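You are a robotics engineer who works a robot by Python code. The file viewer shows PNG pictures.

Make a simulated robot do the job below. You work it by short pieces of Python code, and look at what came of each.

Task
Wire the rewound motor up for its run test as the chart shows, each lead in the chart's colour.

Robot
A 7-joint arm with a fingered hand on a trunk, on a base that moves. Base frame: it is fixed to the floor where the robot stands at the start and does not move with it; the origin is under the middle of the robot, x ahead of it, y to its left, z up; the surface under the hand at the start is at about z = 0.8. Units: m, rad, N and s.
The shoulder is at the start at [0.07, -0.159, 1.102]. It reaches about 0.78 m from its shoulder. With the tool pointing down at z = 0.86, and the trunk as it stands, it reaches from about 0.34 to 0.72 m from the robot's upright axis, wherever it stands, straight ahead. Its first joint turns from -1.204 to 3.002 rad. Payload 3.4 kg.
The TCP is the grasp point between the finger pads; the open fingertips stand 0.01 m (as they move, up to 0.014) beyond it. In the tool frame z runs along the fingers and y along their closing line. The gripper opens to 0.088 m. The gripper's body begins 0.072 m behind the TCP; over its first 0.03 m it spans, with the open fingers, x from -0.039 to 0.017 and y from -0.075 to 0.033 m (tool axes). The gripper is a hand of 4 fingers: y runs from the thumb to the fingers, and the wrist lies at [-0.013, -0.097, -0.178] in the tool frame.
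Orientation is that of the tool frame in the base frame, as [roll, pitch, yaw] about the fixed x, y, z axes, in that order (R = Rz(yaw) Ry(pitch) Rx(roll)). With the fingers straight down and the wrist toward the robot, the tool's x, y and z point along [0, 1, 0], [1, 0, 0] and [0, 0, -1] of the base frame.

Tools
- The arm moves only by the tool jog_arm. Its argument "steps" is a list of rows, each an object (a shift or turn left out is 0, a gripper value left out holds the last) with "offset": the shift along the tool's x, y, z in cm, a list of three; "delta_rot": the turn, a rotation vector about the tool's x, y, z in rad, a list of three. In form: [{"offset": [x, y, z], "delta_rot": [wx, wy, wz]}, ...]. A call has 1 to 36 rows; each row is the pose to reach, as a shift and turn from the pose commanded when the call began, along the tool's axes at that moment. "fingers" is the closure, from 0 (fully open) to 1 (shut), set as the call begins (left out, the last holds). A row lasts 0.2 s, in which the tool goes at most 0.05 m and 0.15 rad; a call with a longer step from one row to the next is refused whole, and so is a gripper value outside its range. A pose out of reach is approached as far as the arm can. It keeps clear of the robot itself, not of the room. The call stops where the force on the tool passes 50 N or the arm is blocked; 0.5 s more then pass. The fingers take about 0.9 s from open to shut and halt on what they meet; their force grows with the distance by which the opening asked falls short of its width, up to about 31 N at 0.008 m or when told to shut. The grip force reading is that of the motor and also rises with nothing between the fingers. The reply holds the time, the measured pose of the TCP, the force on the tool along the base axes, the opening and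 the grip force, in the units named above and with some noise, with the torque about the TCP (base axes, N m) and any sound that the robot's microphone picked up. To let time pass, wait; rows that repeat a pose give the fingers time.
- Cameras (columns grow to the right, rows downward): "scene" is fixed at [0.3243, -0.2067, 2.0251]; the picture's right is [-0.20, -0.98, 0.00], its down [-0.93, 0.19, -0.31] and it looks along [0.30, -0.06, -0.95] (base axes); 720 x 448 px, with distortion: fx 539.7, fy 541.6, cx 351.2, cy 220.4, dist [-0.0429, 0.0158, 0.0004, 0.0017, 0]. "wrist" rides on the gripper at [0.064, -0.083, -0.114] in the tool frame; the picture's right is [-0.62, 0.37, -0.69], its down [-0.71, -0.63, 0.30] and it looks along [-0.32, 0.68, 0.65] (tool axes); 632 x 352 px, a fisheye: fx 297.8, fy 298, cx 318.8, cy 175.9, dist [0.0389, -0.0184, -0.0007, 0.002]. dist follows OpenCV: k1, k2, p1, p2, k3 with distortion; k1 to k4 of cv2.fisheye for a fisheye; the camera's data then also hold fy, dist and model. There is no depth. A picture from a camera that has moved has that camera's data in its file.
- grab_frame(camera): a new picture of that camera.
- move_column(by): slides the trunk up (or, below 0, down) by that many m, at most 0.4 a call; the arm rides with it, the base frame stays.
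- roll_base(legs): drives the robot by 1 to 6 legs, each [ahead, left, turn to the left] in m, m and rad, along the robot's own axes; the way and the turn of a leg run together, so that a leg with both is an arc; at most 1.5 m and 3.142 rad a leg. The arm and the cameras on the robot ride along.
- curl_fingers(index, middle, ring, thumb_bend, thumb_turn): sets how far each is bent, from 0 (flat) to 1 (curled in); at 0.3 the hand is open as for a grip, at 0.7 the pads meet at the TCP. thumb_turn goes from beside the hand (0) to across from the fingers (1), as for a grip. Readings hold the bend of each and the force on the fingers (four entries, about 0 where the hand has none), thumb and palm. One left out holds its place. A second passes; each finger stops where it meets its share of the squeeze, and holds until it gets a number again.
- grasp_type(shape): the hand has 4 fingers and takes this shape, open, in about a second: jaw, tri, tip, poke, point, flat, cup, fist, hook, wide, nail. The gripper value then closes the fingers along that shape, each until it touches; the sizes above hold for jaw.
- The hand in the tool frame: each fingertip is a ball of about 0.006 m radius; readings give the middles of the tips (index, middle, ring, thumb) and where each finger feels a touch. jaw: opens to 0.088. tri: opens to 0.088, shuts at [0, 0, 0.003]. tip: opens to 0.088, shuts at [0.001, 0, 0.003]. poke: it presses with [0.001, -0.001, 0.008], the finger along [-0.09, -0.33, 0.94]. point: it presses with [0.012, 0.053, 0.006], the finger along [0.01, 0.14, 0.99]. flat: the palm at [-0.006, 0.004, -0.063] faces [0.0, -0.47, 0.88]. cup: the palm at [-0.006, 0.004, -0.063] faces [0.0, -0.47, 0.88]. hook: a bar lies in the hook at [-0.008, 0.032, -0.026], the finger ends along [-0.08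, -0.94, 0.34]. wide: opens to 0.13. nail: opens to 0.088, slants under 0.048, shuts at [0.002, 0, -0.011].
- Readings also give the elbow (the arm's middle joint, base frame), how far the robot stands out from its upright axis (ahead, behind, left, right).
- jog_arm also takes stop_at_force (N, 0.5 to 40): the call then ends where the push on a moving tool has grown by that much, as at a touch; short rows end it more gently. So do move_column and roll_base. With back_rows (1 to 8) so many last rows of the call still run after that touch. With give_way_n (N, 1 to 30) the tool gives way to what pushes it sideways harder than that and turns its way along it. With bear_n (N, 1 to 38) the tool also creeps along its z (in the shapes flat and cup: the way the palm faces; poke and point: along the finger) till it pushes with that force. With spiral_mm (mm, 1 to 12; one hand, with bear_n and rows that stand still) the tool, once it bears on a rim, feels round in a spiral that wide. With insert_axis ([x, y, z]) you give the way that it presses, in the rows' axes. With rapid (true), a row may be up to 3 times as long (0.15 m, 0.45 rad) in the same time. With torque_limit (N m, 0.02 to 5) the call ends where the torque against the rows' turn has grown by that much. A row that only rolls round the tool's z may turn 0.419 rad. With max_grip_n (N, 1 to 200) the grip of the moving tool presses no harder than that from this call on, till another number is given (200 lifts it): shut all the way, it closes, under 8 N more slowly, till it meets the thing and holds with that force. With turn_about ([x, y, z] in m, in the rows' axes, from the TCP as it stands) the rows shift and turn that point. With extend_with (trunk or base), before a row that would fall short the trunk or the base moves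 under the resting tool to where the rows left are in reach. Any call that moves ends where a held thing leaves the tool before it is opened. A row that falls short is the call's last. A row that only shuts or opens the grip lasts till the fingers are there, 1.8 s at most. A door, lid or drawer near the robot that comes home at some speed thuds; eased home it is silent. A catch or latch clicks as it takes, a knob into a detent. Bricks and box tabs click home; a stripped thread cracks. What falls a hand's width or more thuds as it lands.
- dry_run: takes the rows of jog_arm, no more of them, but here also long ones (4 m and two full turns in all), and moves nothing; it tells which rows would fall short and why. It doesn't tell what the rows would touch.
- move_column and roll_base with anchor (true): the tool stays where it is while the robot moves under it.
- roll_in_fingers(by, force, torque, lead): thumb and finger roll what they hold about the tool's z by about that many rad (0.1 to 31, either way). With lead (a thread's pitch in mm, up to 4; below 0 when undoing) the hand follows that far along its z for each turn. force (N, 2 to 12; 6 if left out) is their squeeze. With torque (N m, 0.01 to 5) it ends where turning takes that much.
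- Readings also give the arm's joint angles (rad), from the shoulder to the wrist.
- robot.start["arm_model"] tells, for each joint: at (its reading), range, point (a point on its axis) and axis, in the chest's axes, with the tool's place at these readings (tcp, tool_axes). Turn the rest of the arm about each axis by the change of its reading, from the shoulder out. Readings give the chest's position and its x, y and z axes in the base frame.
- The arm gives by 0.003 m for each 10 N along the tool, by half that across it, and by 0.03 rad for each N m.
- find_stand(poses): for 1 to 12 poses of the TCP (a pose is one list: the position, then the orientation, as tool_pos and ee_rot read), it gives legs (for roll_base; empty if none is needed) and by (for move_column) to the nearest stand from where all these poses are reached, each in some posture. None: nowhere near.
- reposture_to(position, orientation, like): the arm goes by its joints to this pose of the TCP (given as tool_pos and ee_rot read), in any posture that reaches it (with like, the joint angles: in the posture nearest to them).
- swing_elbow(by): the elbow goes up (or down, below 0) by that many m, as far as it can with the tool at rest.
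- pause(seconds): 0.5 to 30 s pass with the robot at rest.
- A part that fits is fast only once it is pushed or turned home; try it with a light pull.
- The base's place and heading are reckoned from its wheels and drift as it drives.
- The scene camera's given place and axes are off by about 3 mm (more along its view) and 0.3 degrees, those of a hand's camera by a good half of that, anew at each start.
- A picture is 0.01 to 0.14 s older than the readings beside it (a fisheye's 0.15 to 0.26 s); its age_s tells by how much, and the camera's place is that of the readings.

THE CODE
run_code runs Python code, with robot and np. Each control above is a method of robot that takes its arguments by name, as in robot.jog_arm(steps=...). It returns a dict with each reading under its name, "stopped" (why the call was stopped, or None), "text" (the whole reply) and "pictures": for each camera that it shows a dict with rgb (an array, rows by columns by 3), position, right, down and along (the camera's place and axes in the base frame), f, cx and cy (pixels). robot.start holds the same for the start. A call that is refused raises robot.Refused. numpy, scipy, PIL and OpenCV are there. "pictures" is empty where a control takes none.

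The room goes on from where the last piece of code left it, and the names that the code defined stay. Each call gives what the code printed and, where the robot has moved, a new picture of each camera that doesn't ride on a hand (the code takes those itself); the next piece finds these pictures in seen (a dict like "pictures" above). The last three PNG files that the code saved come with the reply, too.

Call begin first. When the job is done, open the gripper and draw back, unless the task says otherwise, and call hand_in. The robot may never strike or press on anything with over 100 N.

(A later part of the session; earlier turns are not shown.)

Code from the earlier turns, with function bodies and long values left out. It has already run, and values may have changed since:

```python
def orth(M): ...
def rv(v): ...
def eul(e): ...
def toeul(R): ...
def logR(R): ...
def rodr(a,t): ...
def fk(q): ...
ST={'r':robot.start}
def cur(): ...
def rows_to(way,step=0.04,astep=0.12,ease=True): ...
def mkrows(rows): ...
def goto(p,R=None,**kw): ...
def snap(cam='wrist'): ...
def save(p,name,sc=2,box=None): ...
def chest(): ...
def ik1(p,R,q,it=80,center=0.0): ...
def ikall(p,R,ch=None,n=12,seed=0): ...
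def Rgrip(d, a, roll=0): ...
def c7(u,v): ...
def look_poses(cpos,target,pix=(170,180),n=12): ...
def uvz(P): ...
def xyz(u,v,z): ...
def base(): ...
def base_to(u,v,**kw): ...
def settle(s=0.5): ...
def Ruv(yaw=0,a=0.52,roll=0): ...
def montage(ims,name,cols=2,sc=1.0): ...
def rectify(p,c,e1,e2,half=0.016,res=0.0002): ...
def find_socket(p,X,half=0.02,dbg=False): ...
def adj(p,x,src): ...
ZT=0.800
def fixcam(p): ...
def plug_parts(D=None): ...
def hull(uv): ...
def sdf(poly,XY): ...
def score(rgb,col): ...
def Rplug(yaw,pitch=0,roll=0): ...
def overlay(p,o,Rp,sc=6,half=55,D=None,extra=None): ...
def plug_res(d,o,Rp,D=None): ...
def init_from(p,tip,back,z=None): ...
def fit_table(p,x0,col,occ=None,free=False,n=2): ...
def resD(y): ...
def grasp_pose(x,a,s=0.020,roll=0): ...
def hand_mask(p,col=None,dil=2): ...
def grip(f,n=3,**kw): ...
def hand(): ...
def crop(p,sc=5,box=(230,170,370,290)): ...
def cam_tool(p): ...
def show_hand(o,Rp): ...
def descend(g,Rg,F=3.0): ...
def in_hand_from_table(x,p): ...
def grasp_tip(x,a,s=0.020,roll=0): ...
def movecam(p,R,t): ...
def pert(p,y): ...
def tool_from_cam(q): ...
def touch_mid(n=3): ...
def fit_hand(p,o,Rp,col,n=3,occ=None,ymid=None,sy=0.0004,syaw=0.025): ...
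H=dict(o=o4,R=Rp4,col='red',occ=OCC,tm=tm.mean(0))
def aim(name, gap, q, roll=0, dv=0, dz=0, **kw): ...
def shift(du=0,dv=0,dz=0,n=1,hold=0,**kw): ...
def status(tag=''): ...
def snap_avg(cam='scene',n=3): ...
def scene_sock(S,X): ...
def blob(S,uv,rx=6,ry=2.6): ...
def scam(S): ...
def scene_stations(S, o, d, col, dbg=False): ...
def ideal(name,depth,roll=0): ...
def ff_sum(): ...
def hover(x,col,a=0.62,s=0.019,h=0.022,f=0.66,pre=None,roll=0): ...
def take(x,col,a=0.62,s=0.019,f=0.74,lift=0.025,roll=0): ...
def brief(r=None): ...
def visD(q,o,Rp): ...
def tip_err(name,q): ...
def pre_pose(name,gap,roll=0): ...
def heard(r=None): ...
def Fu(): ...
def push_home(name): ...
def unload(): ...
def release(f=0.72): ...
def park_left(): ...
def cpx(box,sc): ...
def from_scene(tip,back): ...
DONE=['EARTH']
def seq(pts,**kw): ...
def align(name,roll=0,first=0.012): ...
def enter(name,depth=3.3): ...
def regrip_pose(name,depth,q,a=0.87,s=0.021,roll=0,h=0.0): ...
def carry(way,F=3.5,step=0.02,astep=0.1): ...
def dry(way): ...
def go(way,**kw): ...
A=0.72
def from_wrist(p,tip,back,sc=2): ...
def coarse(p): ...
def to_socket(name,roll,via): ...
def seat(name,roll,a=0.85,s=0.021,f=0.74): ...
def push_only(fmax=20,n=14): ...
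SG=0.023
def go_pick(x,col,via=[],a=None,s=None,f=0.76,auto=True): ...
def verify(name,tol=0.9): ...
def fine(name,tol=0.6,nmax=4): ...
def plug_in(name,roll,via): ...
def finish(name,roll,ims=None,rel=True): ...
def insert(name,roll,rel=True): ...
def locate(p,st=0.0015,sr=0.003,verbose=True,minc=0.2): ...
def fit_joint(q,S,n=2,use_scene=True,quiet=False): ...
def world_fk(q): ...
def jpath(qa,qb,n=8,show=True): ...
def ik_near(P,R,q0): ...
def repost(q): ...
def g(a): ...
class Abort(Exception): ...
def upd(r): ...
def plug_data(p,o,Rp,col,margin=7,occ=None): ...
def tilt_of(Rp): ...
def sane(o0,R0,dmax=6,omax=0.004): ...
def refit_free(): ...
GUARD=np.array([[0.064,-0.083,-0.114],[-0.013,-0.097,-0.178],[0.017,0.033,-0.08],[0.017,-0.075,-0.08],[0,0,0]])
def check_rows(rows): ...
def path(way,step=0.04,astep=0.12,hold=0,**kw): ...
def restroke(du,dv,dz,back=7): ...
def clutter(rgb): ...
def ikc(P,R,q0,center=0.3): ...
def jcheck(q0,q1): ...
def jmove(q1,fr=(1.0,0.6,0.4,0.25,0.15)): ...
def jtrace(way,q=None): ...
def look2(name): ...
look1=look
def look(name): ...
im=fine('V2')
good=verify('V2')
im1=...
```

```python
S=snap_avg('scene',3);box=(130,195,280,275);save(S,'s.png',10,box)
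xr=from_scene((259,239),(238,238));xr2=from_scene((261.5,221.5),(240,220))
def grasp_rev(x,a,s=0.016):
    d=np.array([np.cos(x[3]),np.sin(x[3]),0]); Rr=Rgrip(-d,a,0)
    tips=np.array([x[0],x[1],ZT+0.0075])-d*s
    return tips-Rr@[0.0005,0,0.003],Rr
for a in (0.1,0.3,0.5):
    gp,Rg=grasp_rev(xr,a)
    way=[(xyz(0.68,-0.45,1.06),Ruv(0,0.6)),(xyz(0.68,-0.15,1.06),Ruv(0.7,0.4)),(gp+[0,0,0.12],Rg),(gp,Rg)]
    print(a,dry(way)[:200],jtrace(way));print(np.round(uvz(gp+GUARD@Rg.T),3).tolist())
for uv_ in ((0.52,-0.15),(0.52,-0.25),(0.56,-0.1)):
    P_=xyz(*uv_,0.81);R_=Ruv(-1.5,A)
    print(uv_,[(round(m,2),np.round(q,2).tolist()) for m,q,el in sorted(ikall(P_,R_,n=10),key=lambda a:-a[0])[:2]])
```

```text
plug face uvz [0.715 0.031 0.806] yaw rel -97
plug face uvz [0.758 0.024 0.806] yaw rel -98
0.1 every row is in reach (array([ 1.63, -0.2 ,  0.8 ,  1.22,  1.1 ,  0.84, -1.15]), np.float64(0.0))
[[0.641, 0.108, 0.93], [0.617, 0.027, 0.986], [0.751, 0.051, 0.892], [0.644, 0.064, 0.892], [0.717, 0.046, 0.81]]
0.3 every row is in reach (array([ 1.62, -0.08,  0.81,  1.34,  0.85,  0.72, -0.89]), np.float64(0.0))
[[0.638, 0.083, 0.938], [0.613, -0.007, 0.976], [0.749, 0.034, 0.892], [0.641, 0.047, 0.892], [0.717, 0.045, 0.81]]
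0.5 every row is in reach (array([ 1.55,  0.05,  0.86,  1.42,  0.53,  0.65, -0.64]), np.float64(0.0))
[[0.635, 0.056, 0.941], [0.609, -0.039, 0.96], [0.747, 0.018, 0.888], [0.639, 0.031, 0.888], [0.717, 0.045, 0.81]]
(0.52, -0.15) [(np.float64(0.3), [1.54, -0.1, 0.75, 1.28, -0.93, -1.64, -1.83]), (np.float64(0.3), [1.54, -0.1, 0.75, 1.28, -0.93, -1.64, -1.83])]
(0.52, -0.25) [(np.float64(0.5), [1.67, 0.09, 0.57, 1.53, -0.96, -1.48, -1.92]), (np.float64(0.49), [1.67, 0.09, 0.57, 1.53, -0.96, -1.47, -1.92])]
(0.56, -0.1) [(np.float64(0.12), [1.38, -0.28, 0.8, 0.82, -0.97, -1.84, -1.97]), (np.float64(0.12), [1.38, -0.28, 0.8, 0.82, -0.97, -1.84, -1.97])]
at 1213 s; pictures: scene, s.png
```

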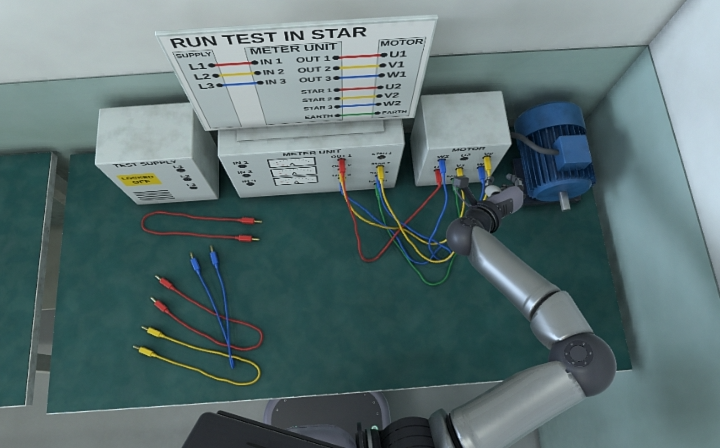

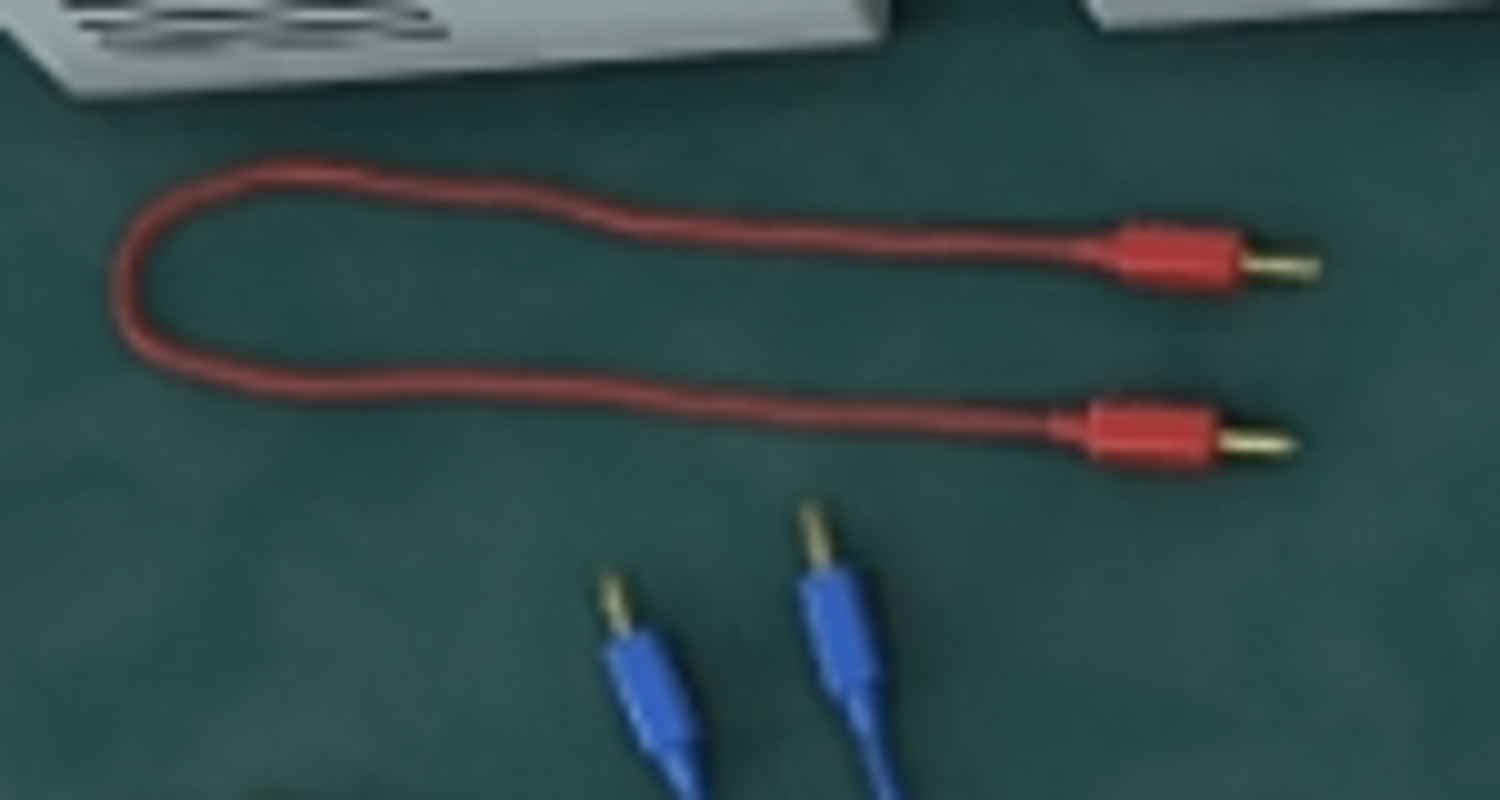

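```python
for yw in (-0.7,-1.0):
    q_,e=ikc(xyz(0.54,-0.25,0.81),Ruv(yw,A),[1.8,0.5,0.7,1.7,1.2,1.5,0.3]);print(yw,np.round(q_,2),round(e,4))
gp,Rg=grasp_rev(xr,0.3)
way=[(xyz(0.68,-0.47,1.07),Ruv(0,0.6)),(xyz(0.68,-0.15,1.07),Ruv(0.7,0.4)),(gp+[0,0,0.12],Rg),(gp+[0,0,0.03],Rg)]
go(way,step=0.03,astep=0.1,fingers=0.68);settle();brief()
p=fixcam(snap());x2,e=fit_table(p,xr,'red',occ=hand_mask(p),n=4);print(np.round((x2-xr)*1000,1),e)
save(overlay(p,x2[:3],Rplug(x2[3]),sc=5),'m.png',1);save(p,'w.png',2)
```

```text
-0.7 [1.71 0.02 0.56 1.88 1.6  1.48 1.13] 0.0
-1.0 [1.68 0.05 0.6  1.71 1.81 1.51 1.14] 0.0
t 1220.1  uvz [0.7173 0.0455 0.8391] F [0.1, 0.1, -0.2] open 0.0301 gf 0.1 q [ 1.69 -0.06  0.83  1.4   0.89  0.74 -0.91] elbow [ 0.53 -0.22  1.19]
[ -0.5  -0.6   0.  -42.9] 0.07576885183916222
at 1220 s; pictures: scene, m.png, w.png
```

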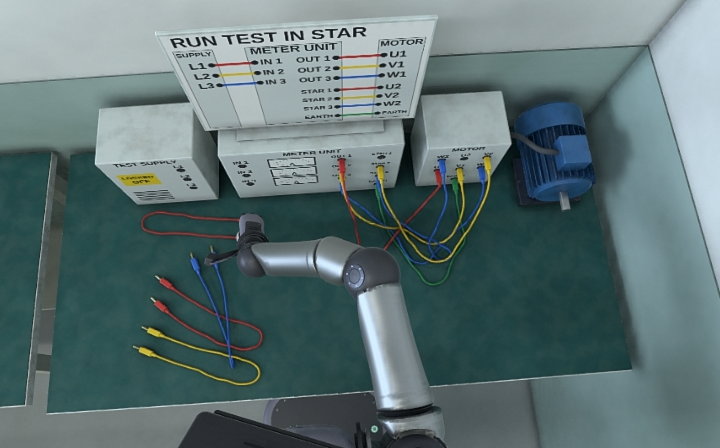

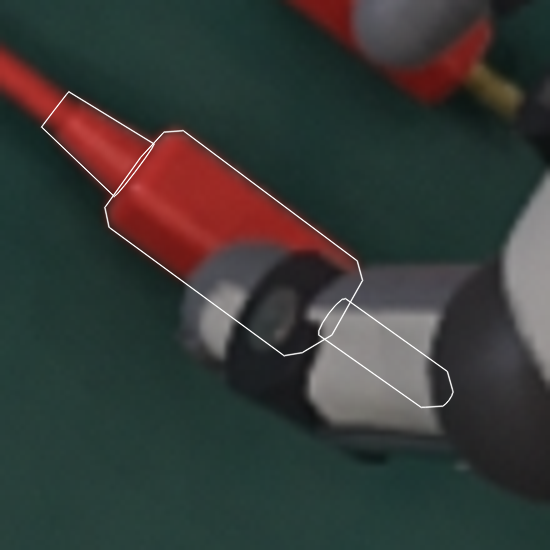

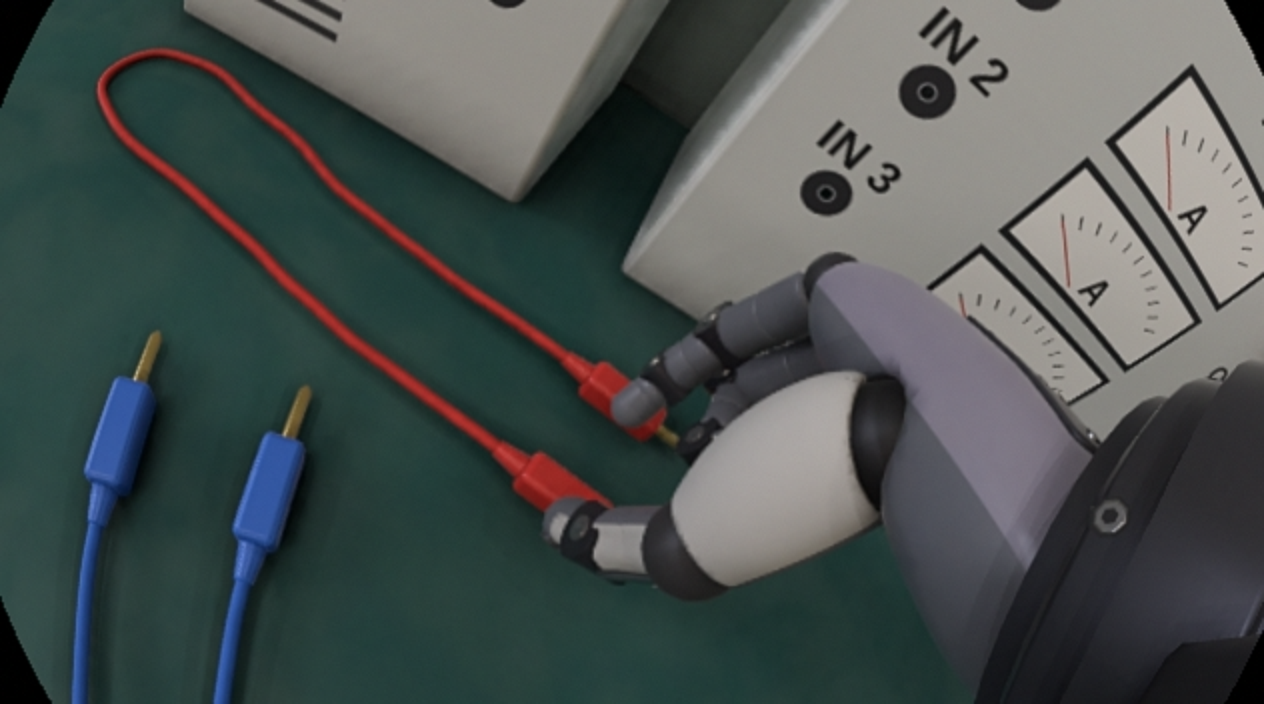

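```python
PIN_A=p
def take_rev(x,a,s=0.016):
    gp,Rg=grasp_rev(x,a,s)
    goto(gp+[0,0,0.008],Rg,hold=1,fingers=0.74);goto(gp+[0,0,0.002],Rg,hold=1)
    for i in range(8):
        if ff_sum()>0.45: break
        shift(dz=-0.0008,hold=1)
    grip(1.0,8,max_grip_n=8);grip(1.0,4,max_grip_n=20);hand()
    goto(cur()[0]+[0,0,0.025],step=0.008,hold=1);hand()
take_rev(x2,0.3)
way=[(xyz(0.67,-0.03,0.86),Ruv(1.6,0.3)),(xyz(0.55,-0.18,0.86),Ruv(2.1,0.3)),(xyz(0.54,-0.22,0.83),Ruv(2.2,0.3))]
print(dry(way),jtrace(way))
go(way,step=0.02,astep=0.08);brief();hand()
```

```text
open 0.0071 gf 20.6 ff [20.0, 0.0, 0.0, 0.1, 22.1, 0.0] tips [[0.7, 9.2, 2.7], [-6.3, -2.5, -48.5], [0.0, -9.2, 1.9]] touch [[0.0008, 0.0078, 0.0027], None, None, [0.0, -0.0064, 0.0026]] F [-0.26, 0.79, 2.41]
open 0.007 gf 9.1 ff [8.2, 0.1, 0.0, 0.0, 8.2, 0.1] tips [[0.2, 9.9, 2.6], [-6.4, -1.9, -49.7], [2.3, -10.7, 2.5]] touch [[0.0004, 0.0072, 0.0029], None, None, [0.0015, -0.0056, 0.0034]] F [0.3, 0.2, -0.2]
every row is in reach (array([ 2.05,  1.  ,  0.29,  2.17, -0.1 ,  0.1 , -1.21]), np.float64(0.0))
t 1233.7  uvz [ 0.5399 -0.2198  0.831 ] F [0.6, 0.9, 0.0] open 0.0071 gf 9.1 q [ 2.08  0.99  0.27  2.19 -0.09  0.11 -1.21] elbow [ 0.4  -0.49  1.22]
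open 0.0071 gf 9.1 ff [8.4, 0.0, 0.0, 0.1, 8.2, 0.0] tips [[0.8, 9.1, 3.3], [-6.4, -1.9, -49.7], [0.4, -9.4, 2.8]] touch [[0.0011, 0.0052, 0.0031], None, None, [-0.0003, -0.0064, 0.0035]] F [0.6, 0.9, 0.0]
at 1234 s; pictures: scene
```

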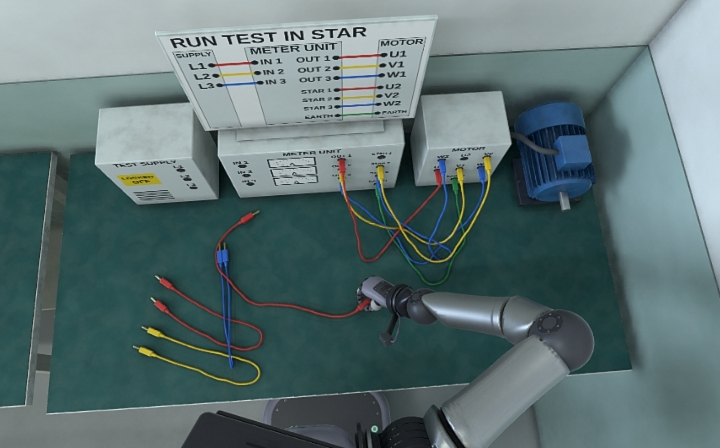

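```python
t,Rr=cur()
carry([(t+[0,0,-0.02],Rr)],F=1.5,step=0.003)
grip(0.7,5);t,Rr=cur();path([(t+[0,0,0.10],Rr)],step=0.02,hold=1);brief()
S=snap_avg('scene',3);box=(170,190,410,340);save(S,'s.png',8,box)
p=fixcam(snap());save(p,'w.png',2)
```

```text
TCP [ 540.5 -221.4  811.9] F [-0.2 -0.2  0.3] ff 8.6 8.4 tips [[0.8, 9.1, 3.3], [0.4, -9.4, 2.8]]  
t 1243.0  uvz [ 0.5399 -0.2195  0.9122] F [1.1, 0.3, -0.5] open 0.0252 gf 0.0 q [ 2.54  0.87  0.03  2.34  0.01  0.   -1.11] elbow [ 0.37 -0.47  1.3 ]
at 1243 s; pictures: scene, s.png, w.png
```

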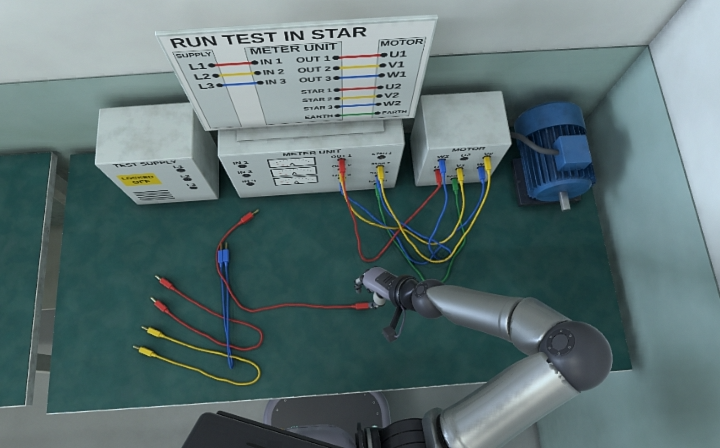

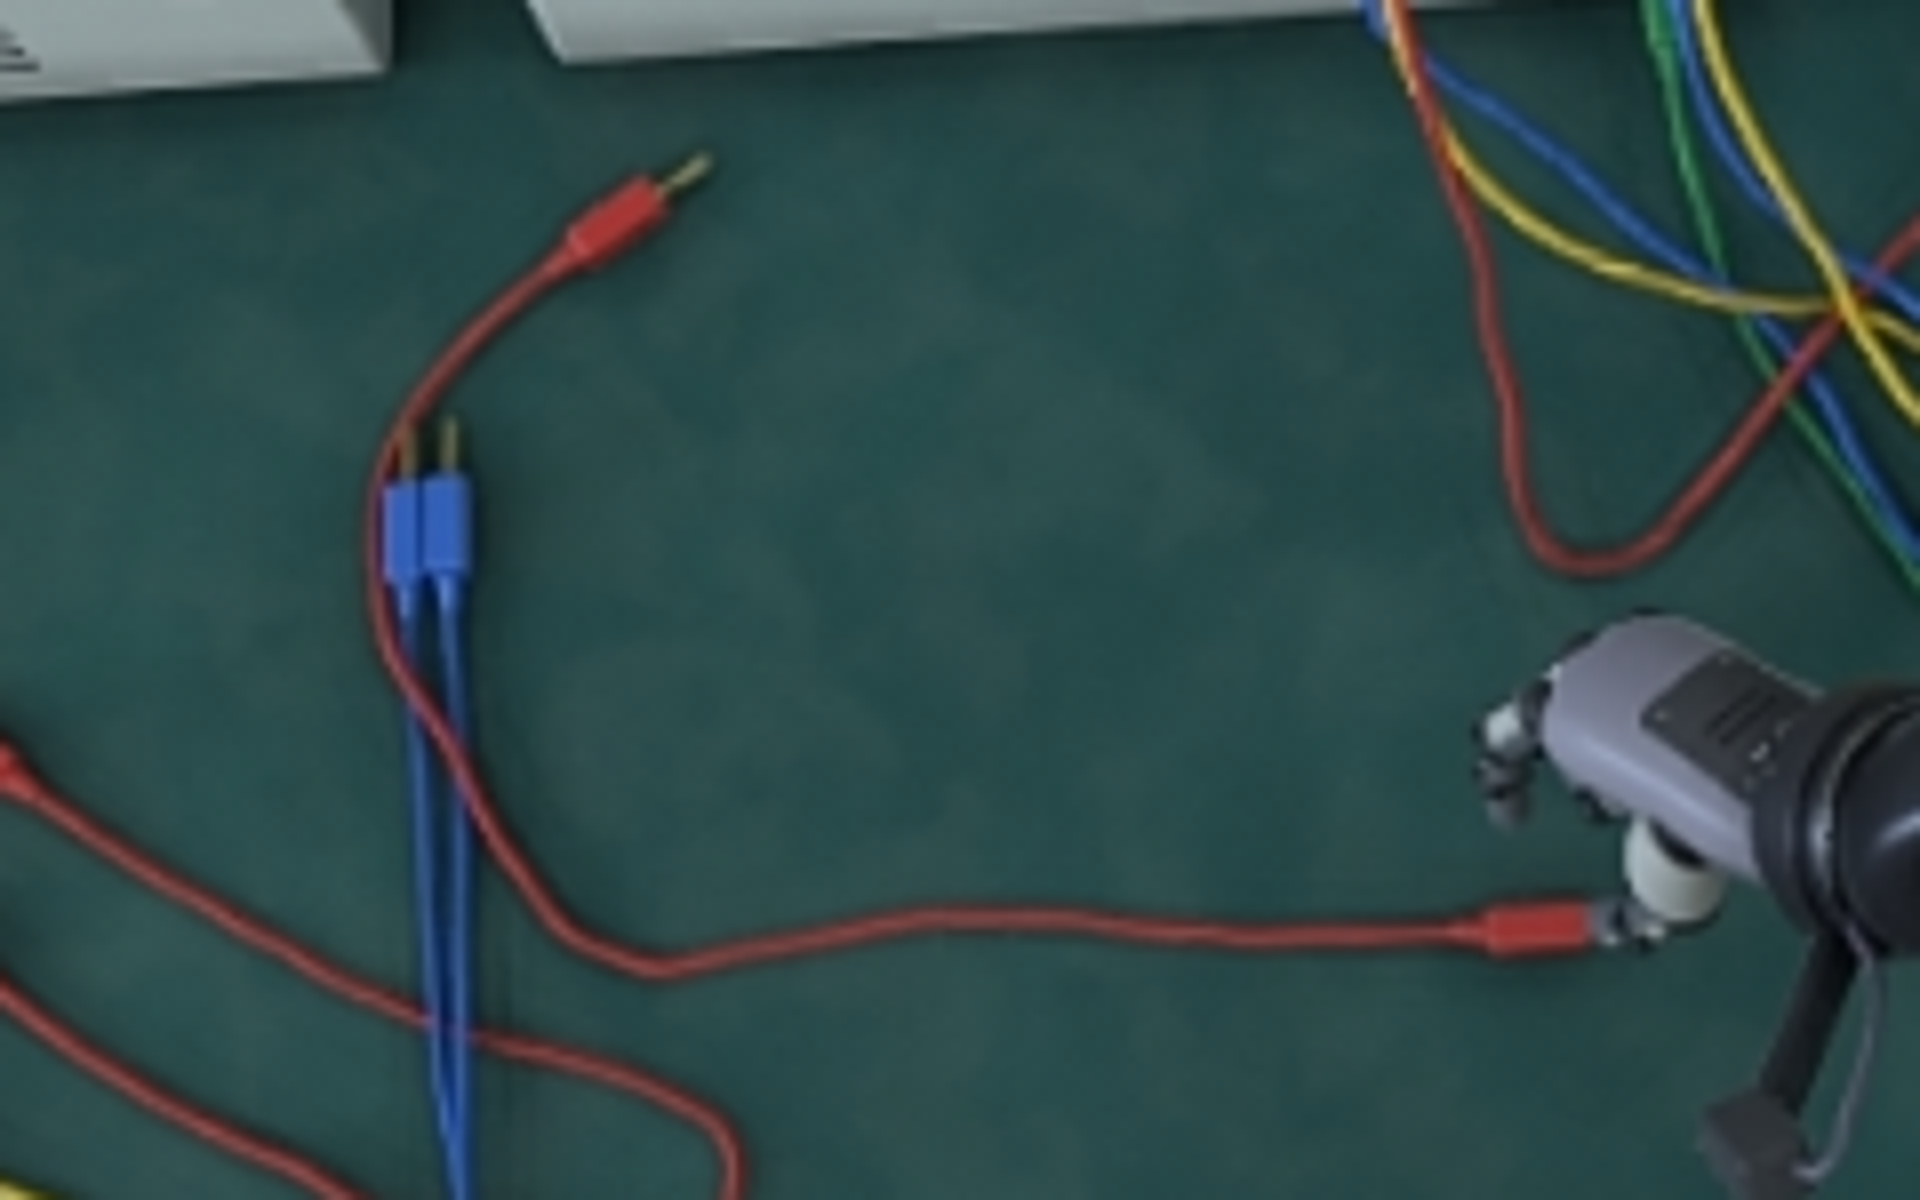

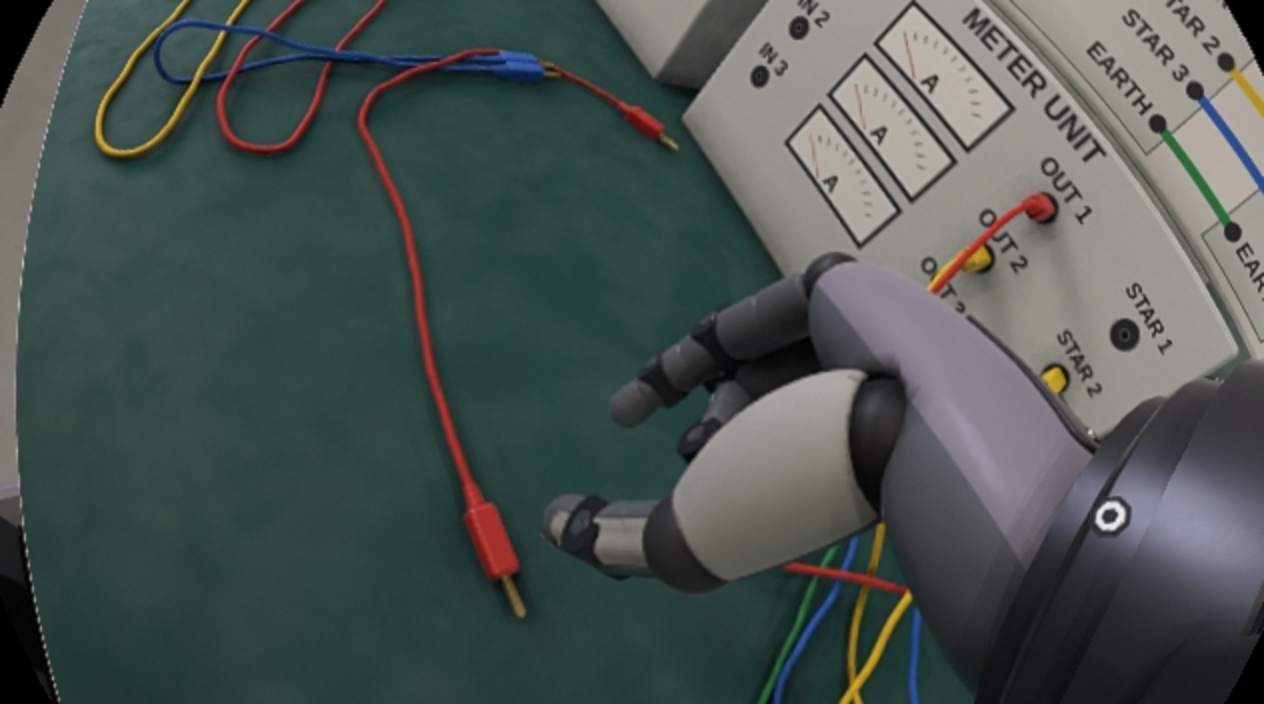

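```python
x=from_wrist(p,(522,614),(480,508))
gp,Rg=grasp_tip(x,A,SG)
q0=np.array(ST['r']['joint angles'])
qm,e=ikc(xyz(0.63,-0.25,0.99),Ruv(0.3,0.5),[2.3,0.7,0.6,2.2,1.0,1.4,-0.1]);print(np.round(qm,2),e)
qh,e=ikc(gp+[0,0,0.10],Rg,[1.67,0.09,0.57,1.53,2.18,1.48,1.22]);print(np.round(qh,2),e)
qg,e=ikc(gp,Rg,qh);print(np.round(qg,2),e)
jpath(q0,qm,5);jpath(qm,qh,5)
```

```text
plug face uvz [ 0.54  -0.23   0.806] yaw rel -92
[ 2.36  0.6   0.64  2.35  1.11  1.37 -0.03] 3.284242612495987e-07
[1.8  0.16 0.81 1.53 2.28 1.74 1.33] 4.194494321103031e-07
[1.5  0.1  0.81 1.29 2.11 1.69 1.3 ] 5.819965045412499e-07
0.0 tcp [ 0.54 -0.22  0.91] pin [ 0.52 -0.18  0.89] cam [ 0.44 -0.25  1.06] wrist [ 0.5  -0.33  1.08] elbow [ 0.37 -0.47  1.3 ]
0.2 tcp [ 0.59 -0.21  0.93] pin [ 0.58 -0.17  0.91] cam [ 0.48 -0.21  1.08] wrist [ 0.51 -0.3   1.09] elbow [ 0.39 -0.46  1.31]
0.4 tcp [ 0.63 -0.21  0.95] pin [ 0.63 -0.17  0.93] cam [ 0.53 -0.18  1.1 ] wrist [ 0.51 -0.27  1.11] elbow [ 0.4  -0.45  1.31]
0.6 tcp [ 0.64 -0.22  0.96] pin [ 0.67 -0.18  0.95] cam [ 0.57 -0.16  1.11] wrist [ 0.52 -0.25  1.12] elbow [ 0.41 -0.43  1.32]
0.8 tcp [ 0.65 -0.23  0.98] pin [ 0.68 -0.21  0.96] cam [ 0.59 -0.15  1.13] wrist [ 0.51 -0.22  1.13] elbow [ 0.42 -0.42  1.32]
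1.0 tcp [ 0.63 -0.25  0.99] pin [ 0.67 -0.24  0.98] cam [ 0.6  -0.15  1.14] wrist [ 0.51 -0.19  1.14] elbow [ 0.43 -0.4   1.32]
0.0 tcp [ 0.63 -0.25  0.99] pin [ 0.67 -0.24  0.98] cam [ 0.6  -0.15  1.14] wrist [ 0.51 -0.19  1.14] elbow [ 0.43 -0.4   1.32]
0.2 tcp [ 0.63 -0.27  0.97] pin [ 0.68 -0.27  0.96] cam [ 0.64 -0.18  1.12] wrist [ 0.54 -0.17  1.12] elbow [ 0.46 -0.38  1.31]
0.4 tcp [ 0.62 -0.27  0.95] pin [ 0.66 -0.29  0.94] cam [ 0.66 -0.2   1.11] wrist [ 0.58 -0.15  1.1 ] elbow [ 0.48 -0.36  1.29]
0.6 tcp [ 0.6  -0.26  0.93] pin [ 0.63 -0.3   0.92] cam [ 0.67 -0.21  1.09] wrist [ 0.6  -0.13  1.08] elbow [ 0.5  -0.33  1.27]
0.8 tcp [ 0.57 -0.24  0.92] pin [ 0.59 -0.28  0.91] cam [ 0.66 -0.2   1.07] wrist [ 0.63 -0.11  1.06] elbow [ 0.51 -0.31  1.24]
1.0 tcp [ 0.54 -0.2   0.91] pin [ 0.54 -0.25  0.91] cam [ 0.64 -0.18  1.06] wrist [ 0.64 -0.08  1.03] elbow [ 0.52 -0.28  1.21]
at 1243 s; pictures: none, as the robot has not moved
```

```python
jmove(qm);jmove(qh);settle()
x,ims0=go_pick(x,'red',via=[],f=0.76,auto=True);brief()
if ims0: montage(ims0,'m.png')
```

```text
t 1245.2  uvz [ 0.6312 -0.2495  0.9904] F [1.2, -0.3, -0.6] open 0.0252 gf 0.0 q [ 2.35  0.59  0.63  2.35  1.11  1.36 -0.01] elbow [ 0.44 -0.4   1.33]
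t 1247.2  uvz [ 0.5417 -0.2039  0.9123] F [0.0, 0.6, -0.4] open 0.0252 gf 0.0 q [1.8  0.15 0.81 1.52 2.28 1.74 1.33] elbow [ 0.53 -0.28  1.22]
hover fit shift mm [-0.6 -1.5] deg 1.0 rms 0.117 pose err [-1.   1.  -1.4]
t 1250.0  uvz [ 0.5395 -0.2037  0.83  ] F [0.3, -0.1, -0.3] open 0.0267 gf 0.1 q [1.6  0.08 0.74 1.35 2.2  1.64 1.28] elbow [ 0.53 -0.26  1.16]
down 4 TCP-g [-0.5 -0.3  1.2] ff [0.1, 0.0, 0.0, 0.1, 0.7, 0.0]
in hand: face [15.9 -0.5 19.8] tip [29.5 -0.7 31.6] tilt 40.9 yaw -0.4 roll -0.5
open 0.0075 gf 9.5 ff [9.6, 0.0, 0.0, 0.0, 10.3, 0.1] tips [[2.3, 8.6, 3.2], [-6.6, -1.8, -48.8], [0.7, -9.9, 2.1]] touch [[0.0019, 0.0068, 0.0047], None, None, [0.0014, -0.0072, 0.003]] F [-0.02, -0.34, 2.01]
open 0.0085 gf 8.6 ff [8.4, 0.0, 0.1, 0.1, 8.6, 0.0] tips [[1.9, 8.8, 3.2], [-6.6, -1.8, -48.8], [0.6, -11.0, 2.1]] touch [[0.0016, 0.0065, 0.0029], None, None, [0.0014, -0.0059, 0.0017]] F [0.19, -0.38, -0.08]
in hand: face [16.4 -0.4 19.4] tip [29.6 -0.6 31.6] tilt 43.0 yaw -0.5 roll 0.1
t 1260.0  uvz [ 0.5384 -0.205   0.8344] F [0.3, -0.3, -0.7] open 0.0085 gf 8.6 q [1.61 0.1  0.75 1.35 2.23 1.64 1.32] elbow [ 0.53 -0.27  1.16]
at 1260 s; pictures: scene, m.png
```

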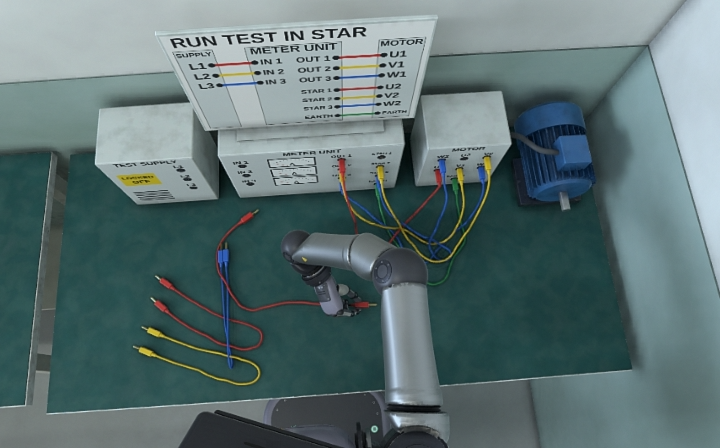

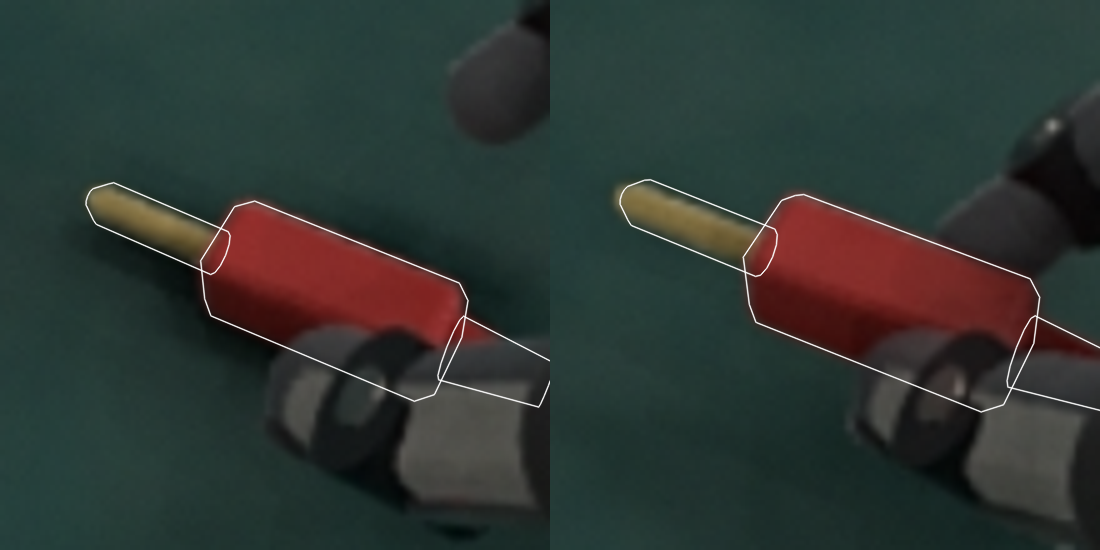

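```python
for way in ([(xyz(0.60,-0.19,0.93),Ruv(-0.7,A)),(xyz(0.69,-0.10,1.08),Ruv(0.1,0.85)),(xyz(0.70,-0.02,1.22),Ruv(0.4,1.0))],
            [(xyz(0.60,-0.19,0.93),Ruv(-0.7,A)),(xyz(0.69,-0.10,1.08),Ruv(0.2,0.8,-0.2)),(xyz(0.70,-0.02,1.22),Ruv(0.5,0.8,-0.3))],
            [(xyz(0.60,-0.19,0.93),Ruv(-0.7,A)),(xyz(0.70,-0.12,1.08),Ruv(0.1,0.9)),(xyz(0.72,-0.05,1.22),Ruv(0.4,1.2))]):
    print(dry(way)[:200],jtrace(way))
```

```text
every row is in reach (array([ 2.51,  0.08,  1.12,  1.79,  1.35,  1.46, -0.01]), np.float64(0.0))
every row is in reach (array([ 2.53,  0.  ,  1.09,  1.74,  1.36,  1.51, -0.33]), np.float64(0.0))
every row is in reach (array([2.53, 0.14, 0.99, 1.92, 1.14, 1.38, 0.24]), np.float64(0.0))
at 1260 s; pictures: scene
```

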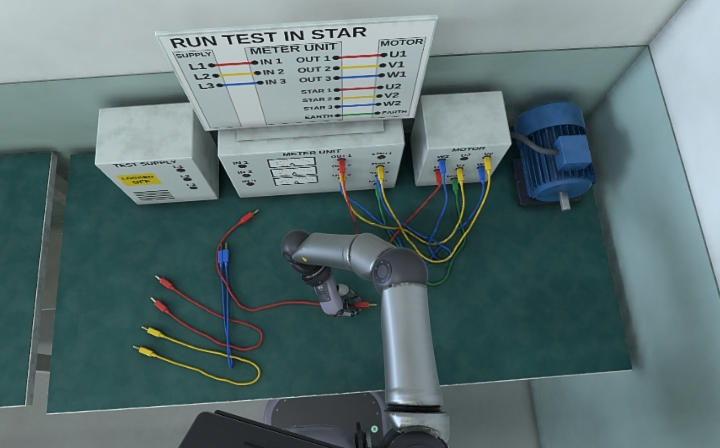

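```python
way=[(xyz(0.60,-0.19,0.93),Ruv(-0.7,A)),(xyz(0.69,-0.10,1.08),Ruv(0.1,0.9)),(xyz(0.71,-0.02,1.22),Ruv(0.4,1.15))]
go(way,step=0.015,astep=0.06);brief();hand()
S=snap('scene');save(S,'s.png',6,(130,120,410,340))
p=snap();save(p,'w.png',2)
```

```text
t 1270.0  uvz [ 0.7094 -0.0193  1.2185] F [0.1, -0.5, 0.0] open 0.0085 gf 9.1 q [2.52 0.06 1.05 1.85 1.23 1.42 0.19] elbow [ 0.42 -0.25  1.4 ]
open 0.0085 gf 9.1 ff [8.5, 0.0, 0.0, 0.0, 8.6, 0.1] tips [[1.9, 8.8, 3.2], [-6.6, -1.8, -48.8], [2.0, -10.9, 1.9]] touch [[0.0015, 0.0061, 0.0028], None, None, [0.0016, -0.006, 0.002]] F [0.1, -0.5, 0.0]
at 1271 s; pictures: scene, s.png, w.png
```

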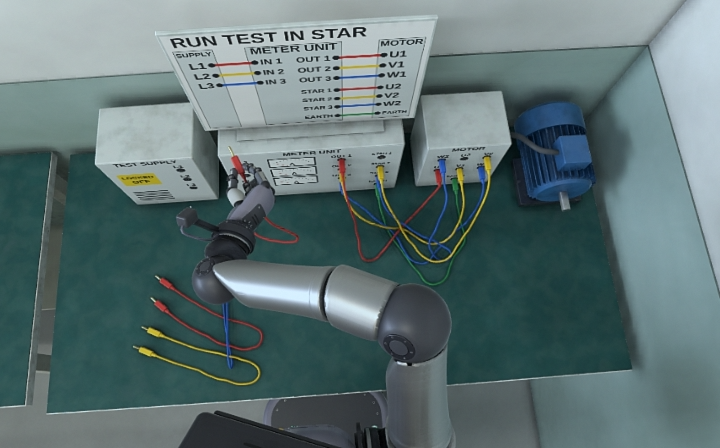

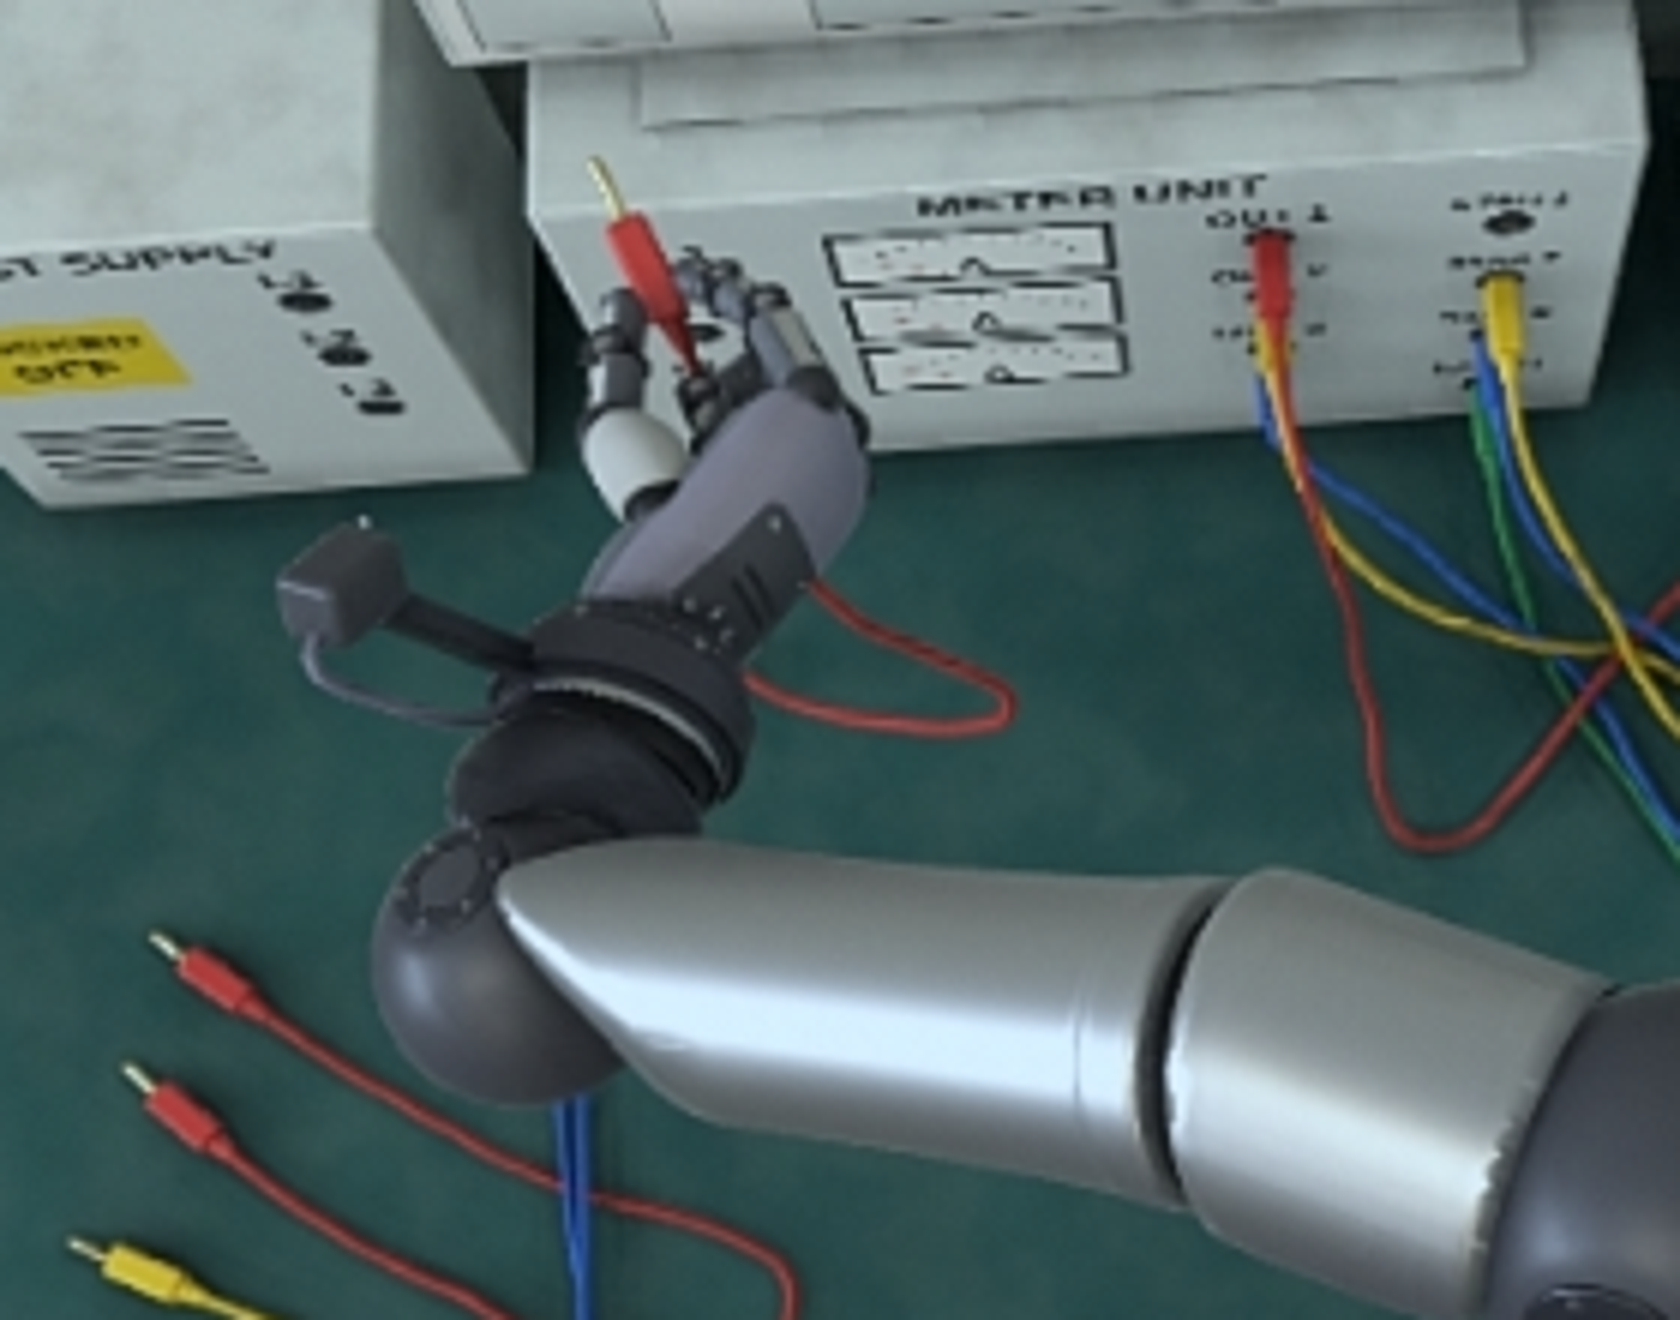

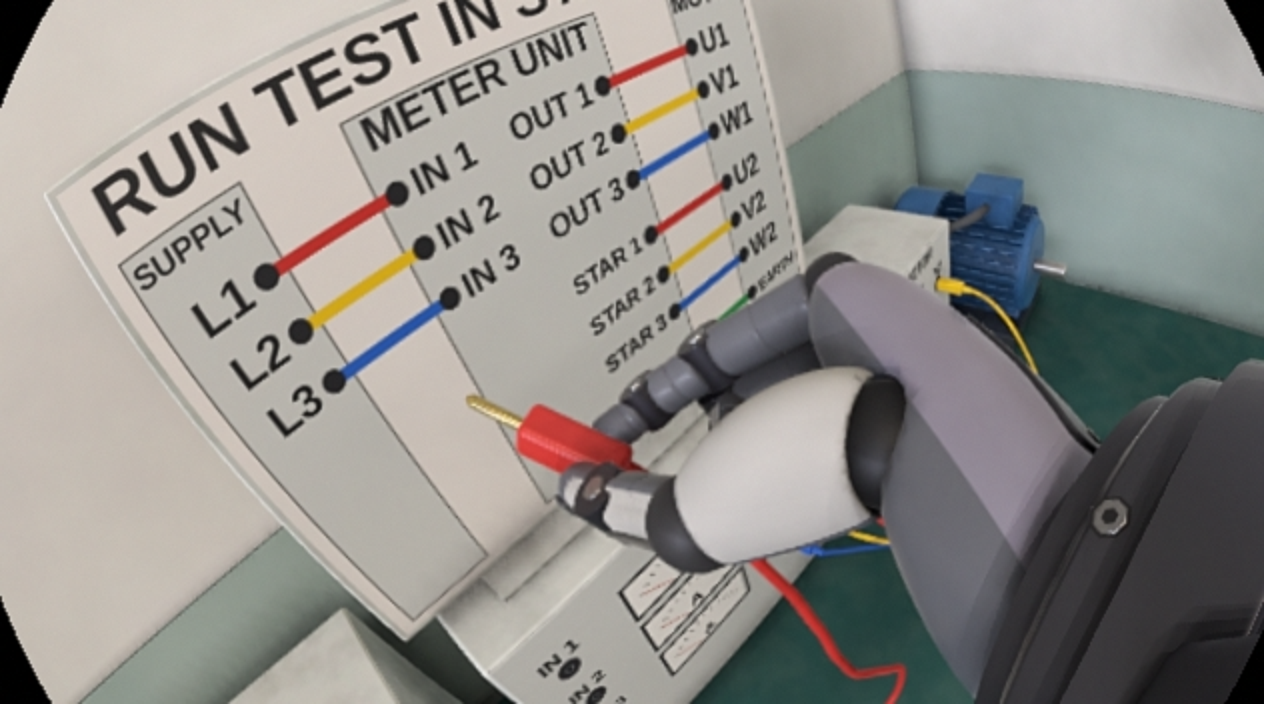

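```python
way=[(xyz(0.70,-0.20,1.18),Ruv(0.1,1.0)),(xyz(0.68,-0.40,1.06),Ruv(0,0.8,-0.1))]
go(way,step=0.015,astep=0.06);brief();hand()
try: p=refit_free()
except Abort as e: print(e)
S=snap('scene');save(S,'s.png',5,(130,140,510,340))
```

```text
t 1277.3  uvz [ 0.68   -0.4012  1.06  ] F [-0.4, 0.4, 0.2] open 0.0063 gf 9.9 q [2.65 0.81 0.27 2.25 0.87 1.36 0.01] elbow [ 0.36 -0.45  1.33]
open 0.0063 gf 9.9 ff [8.7, 0.1, 0.0, 0.1, 8.8, 0.0] tips [[0.8, 9.2, 4.3], [-6.6, -1.8, -48.8], [1.5, -9.7, 2.7]] touch [[0.0009, 0.0066, 0.0033], None, None, [0.0014, -0.0055, 0.0036]] F [-0.4, 0.4, 0.2]
in hand: face [19.7 -0.1 14.3] tip [36.1 -0.  21.8] tilt 24.5 yaw 0.2 roll 0.1
fit jumped: 18.5 deg, 6.0 mm
at 1278 s; pictures: scene, f.png, s.png
```

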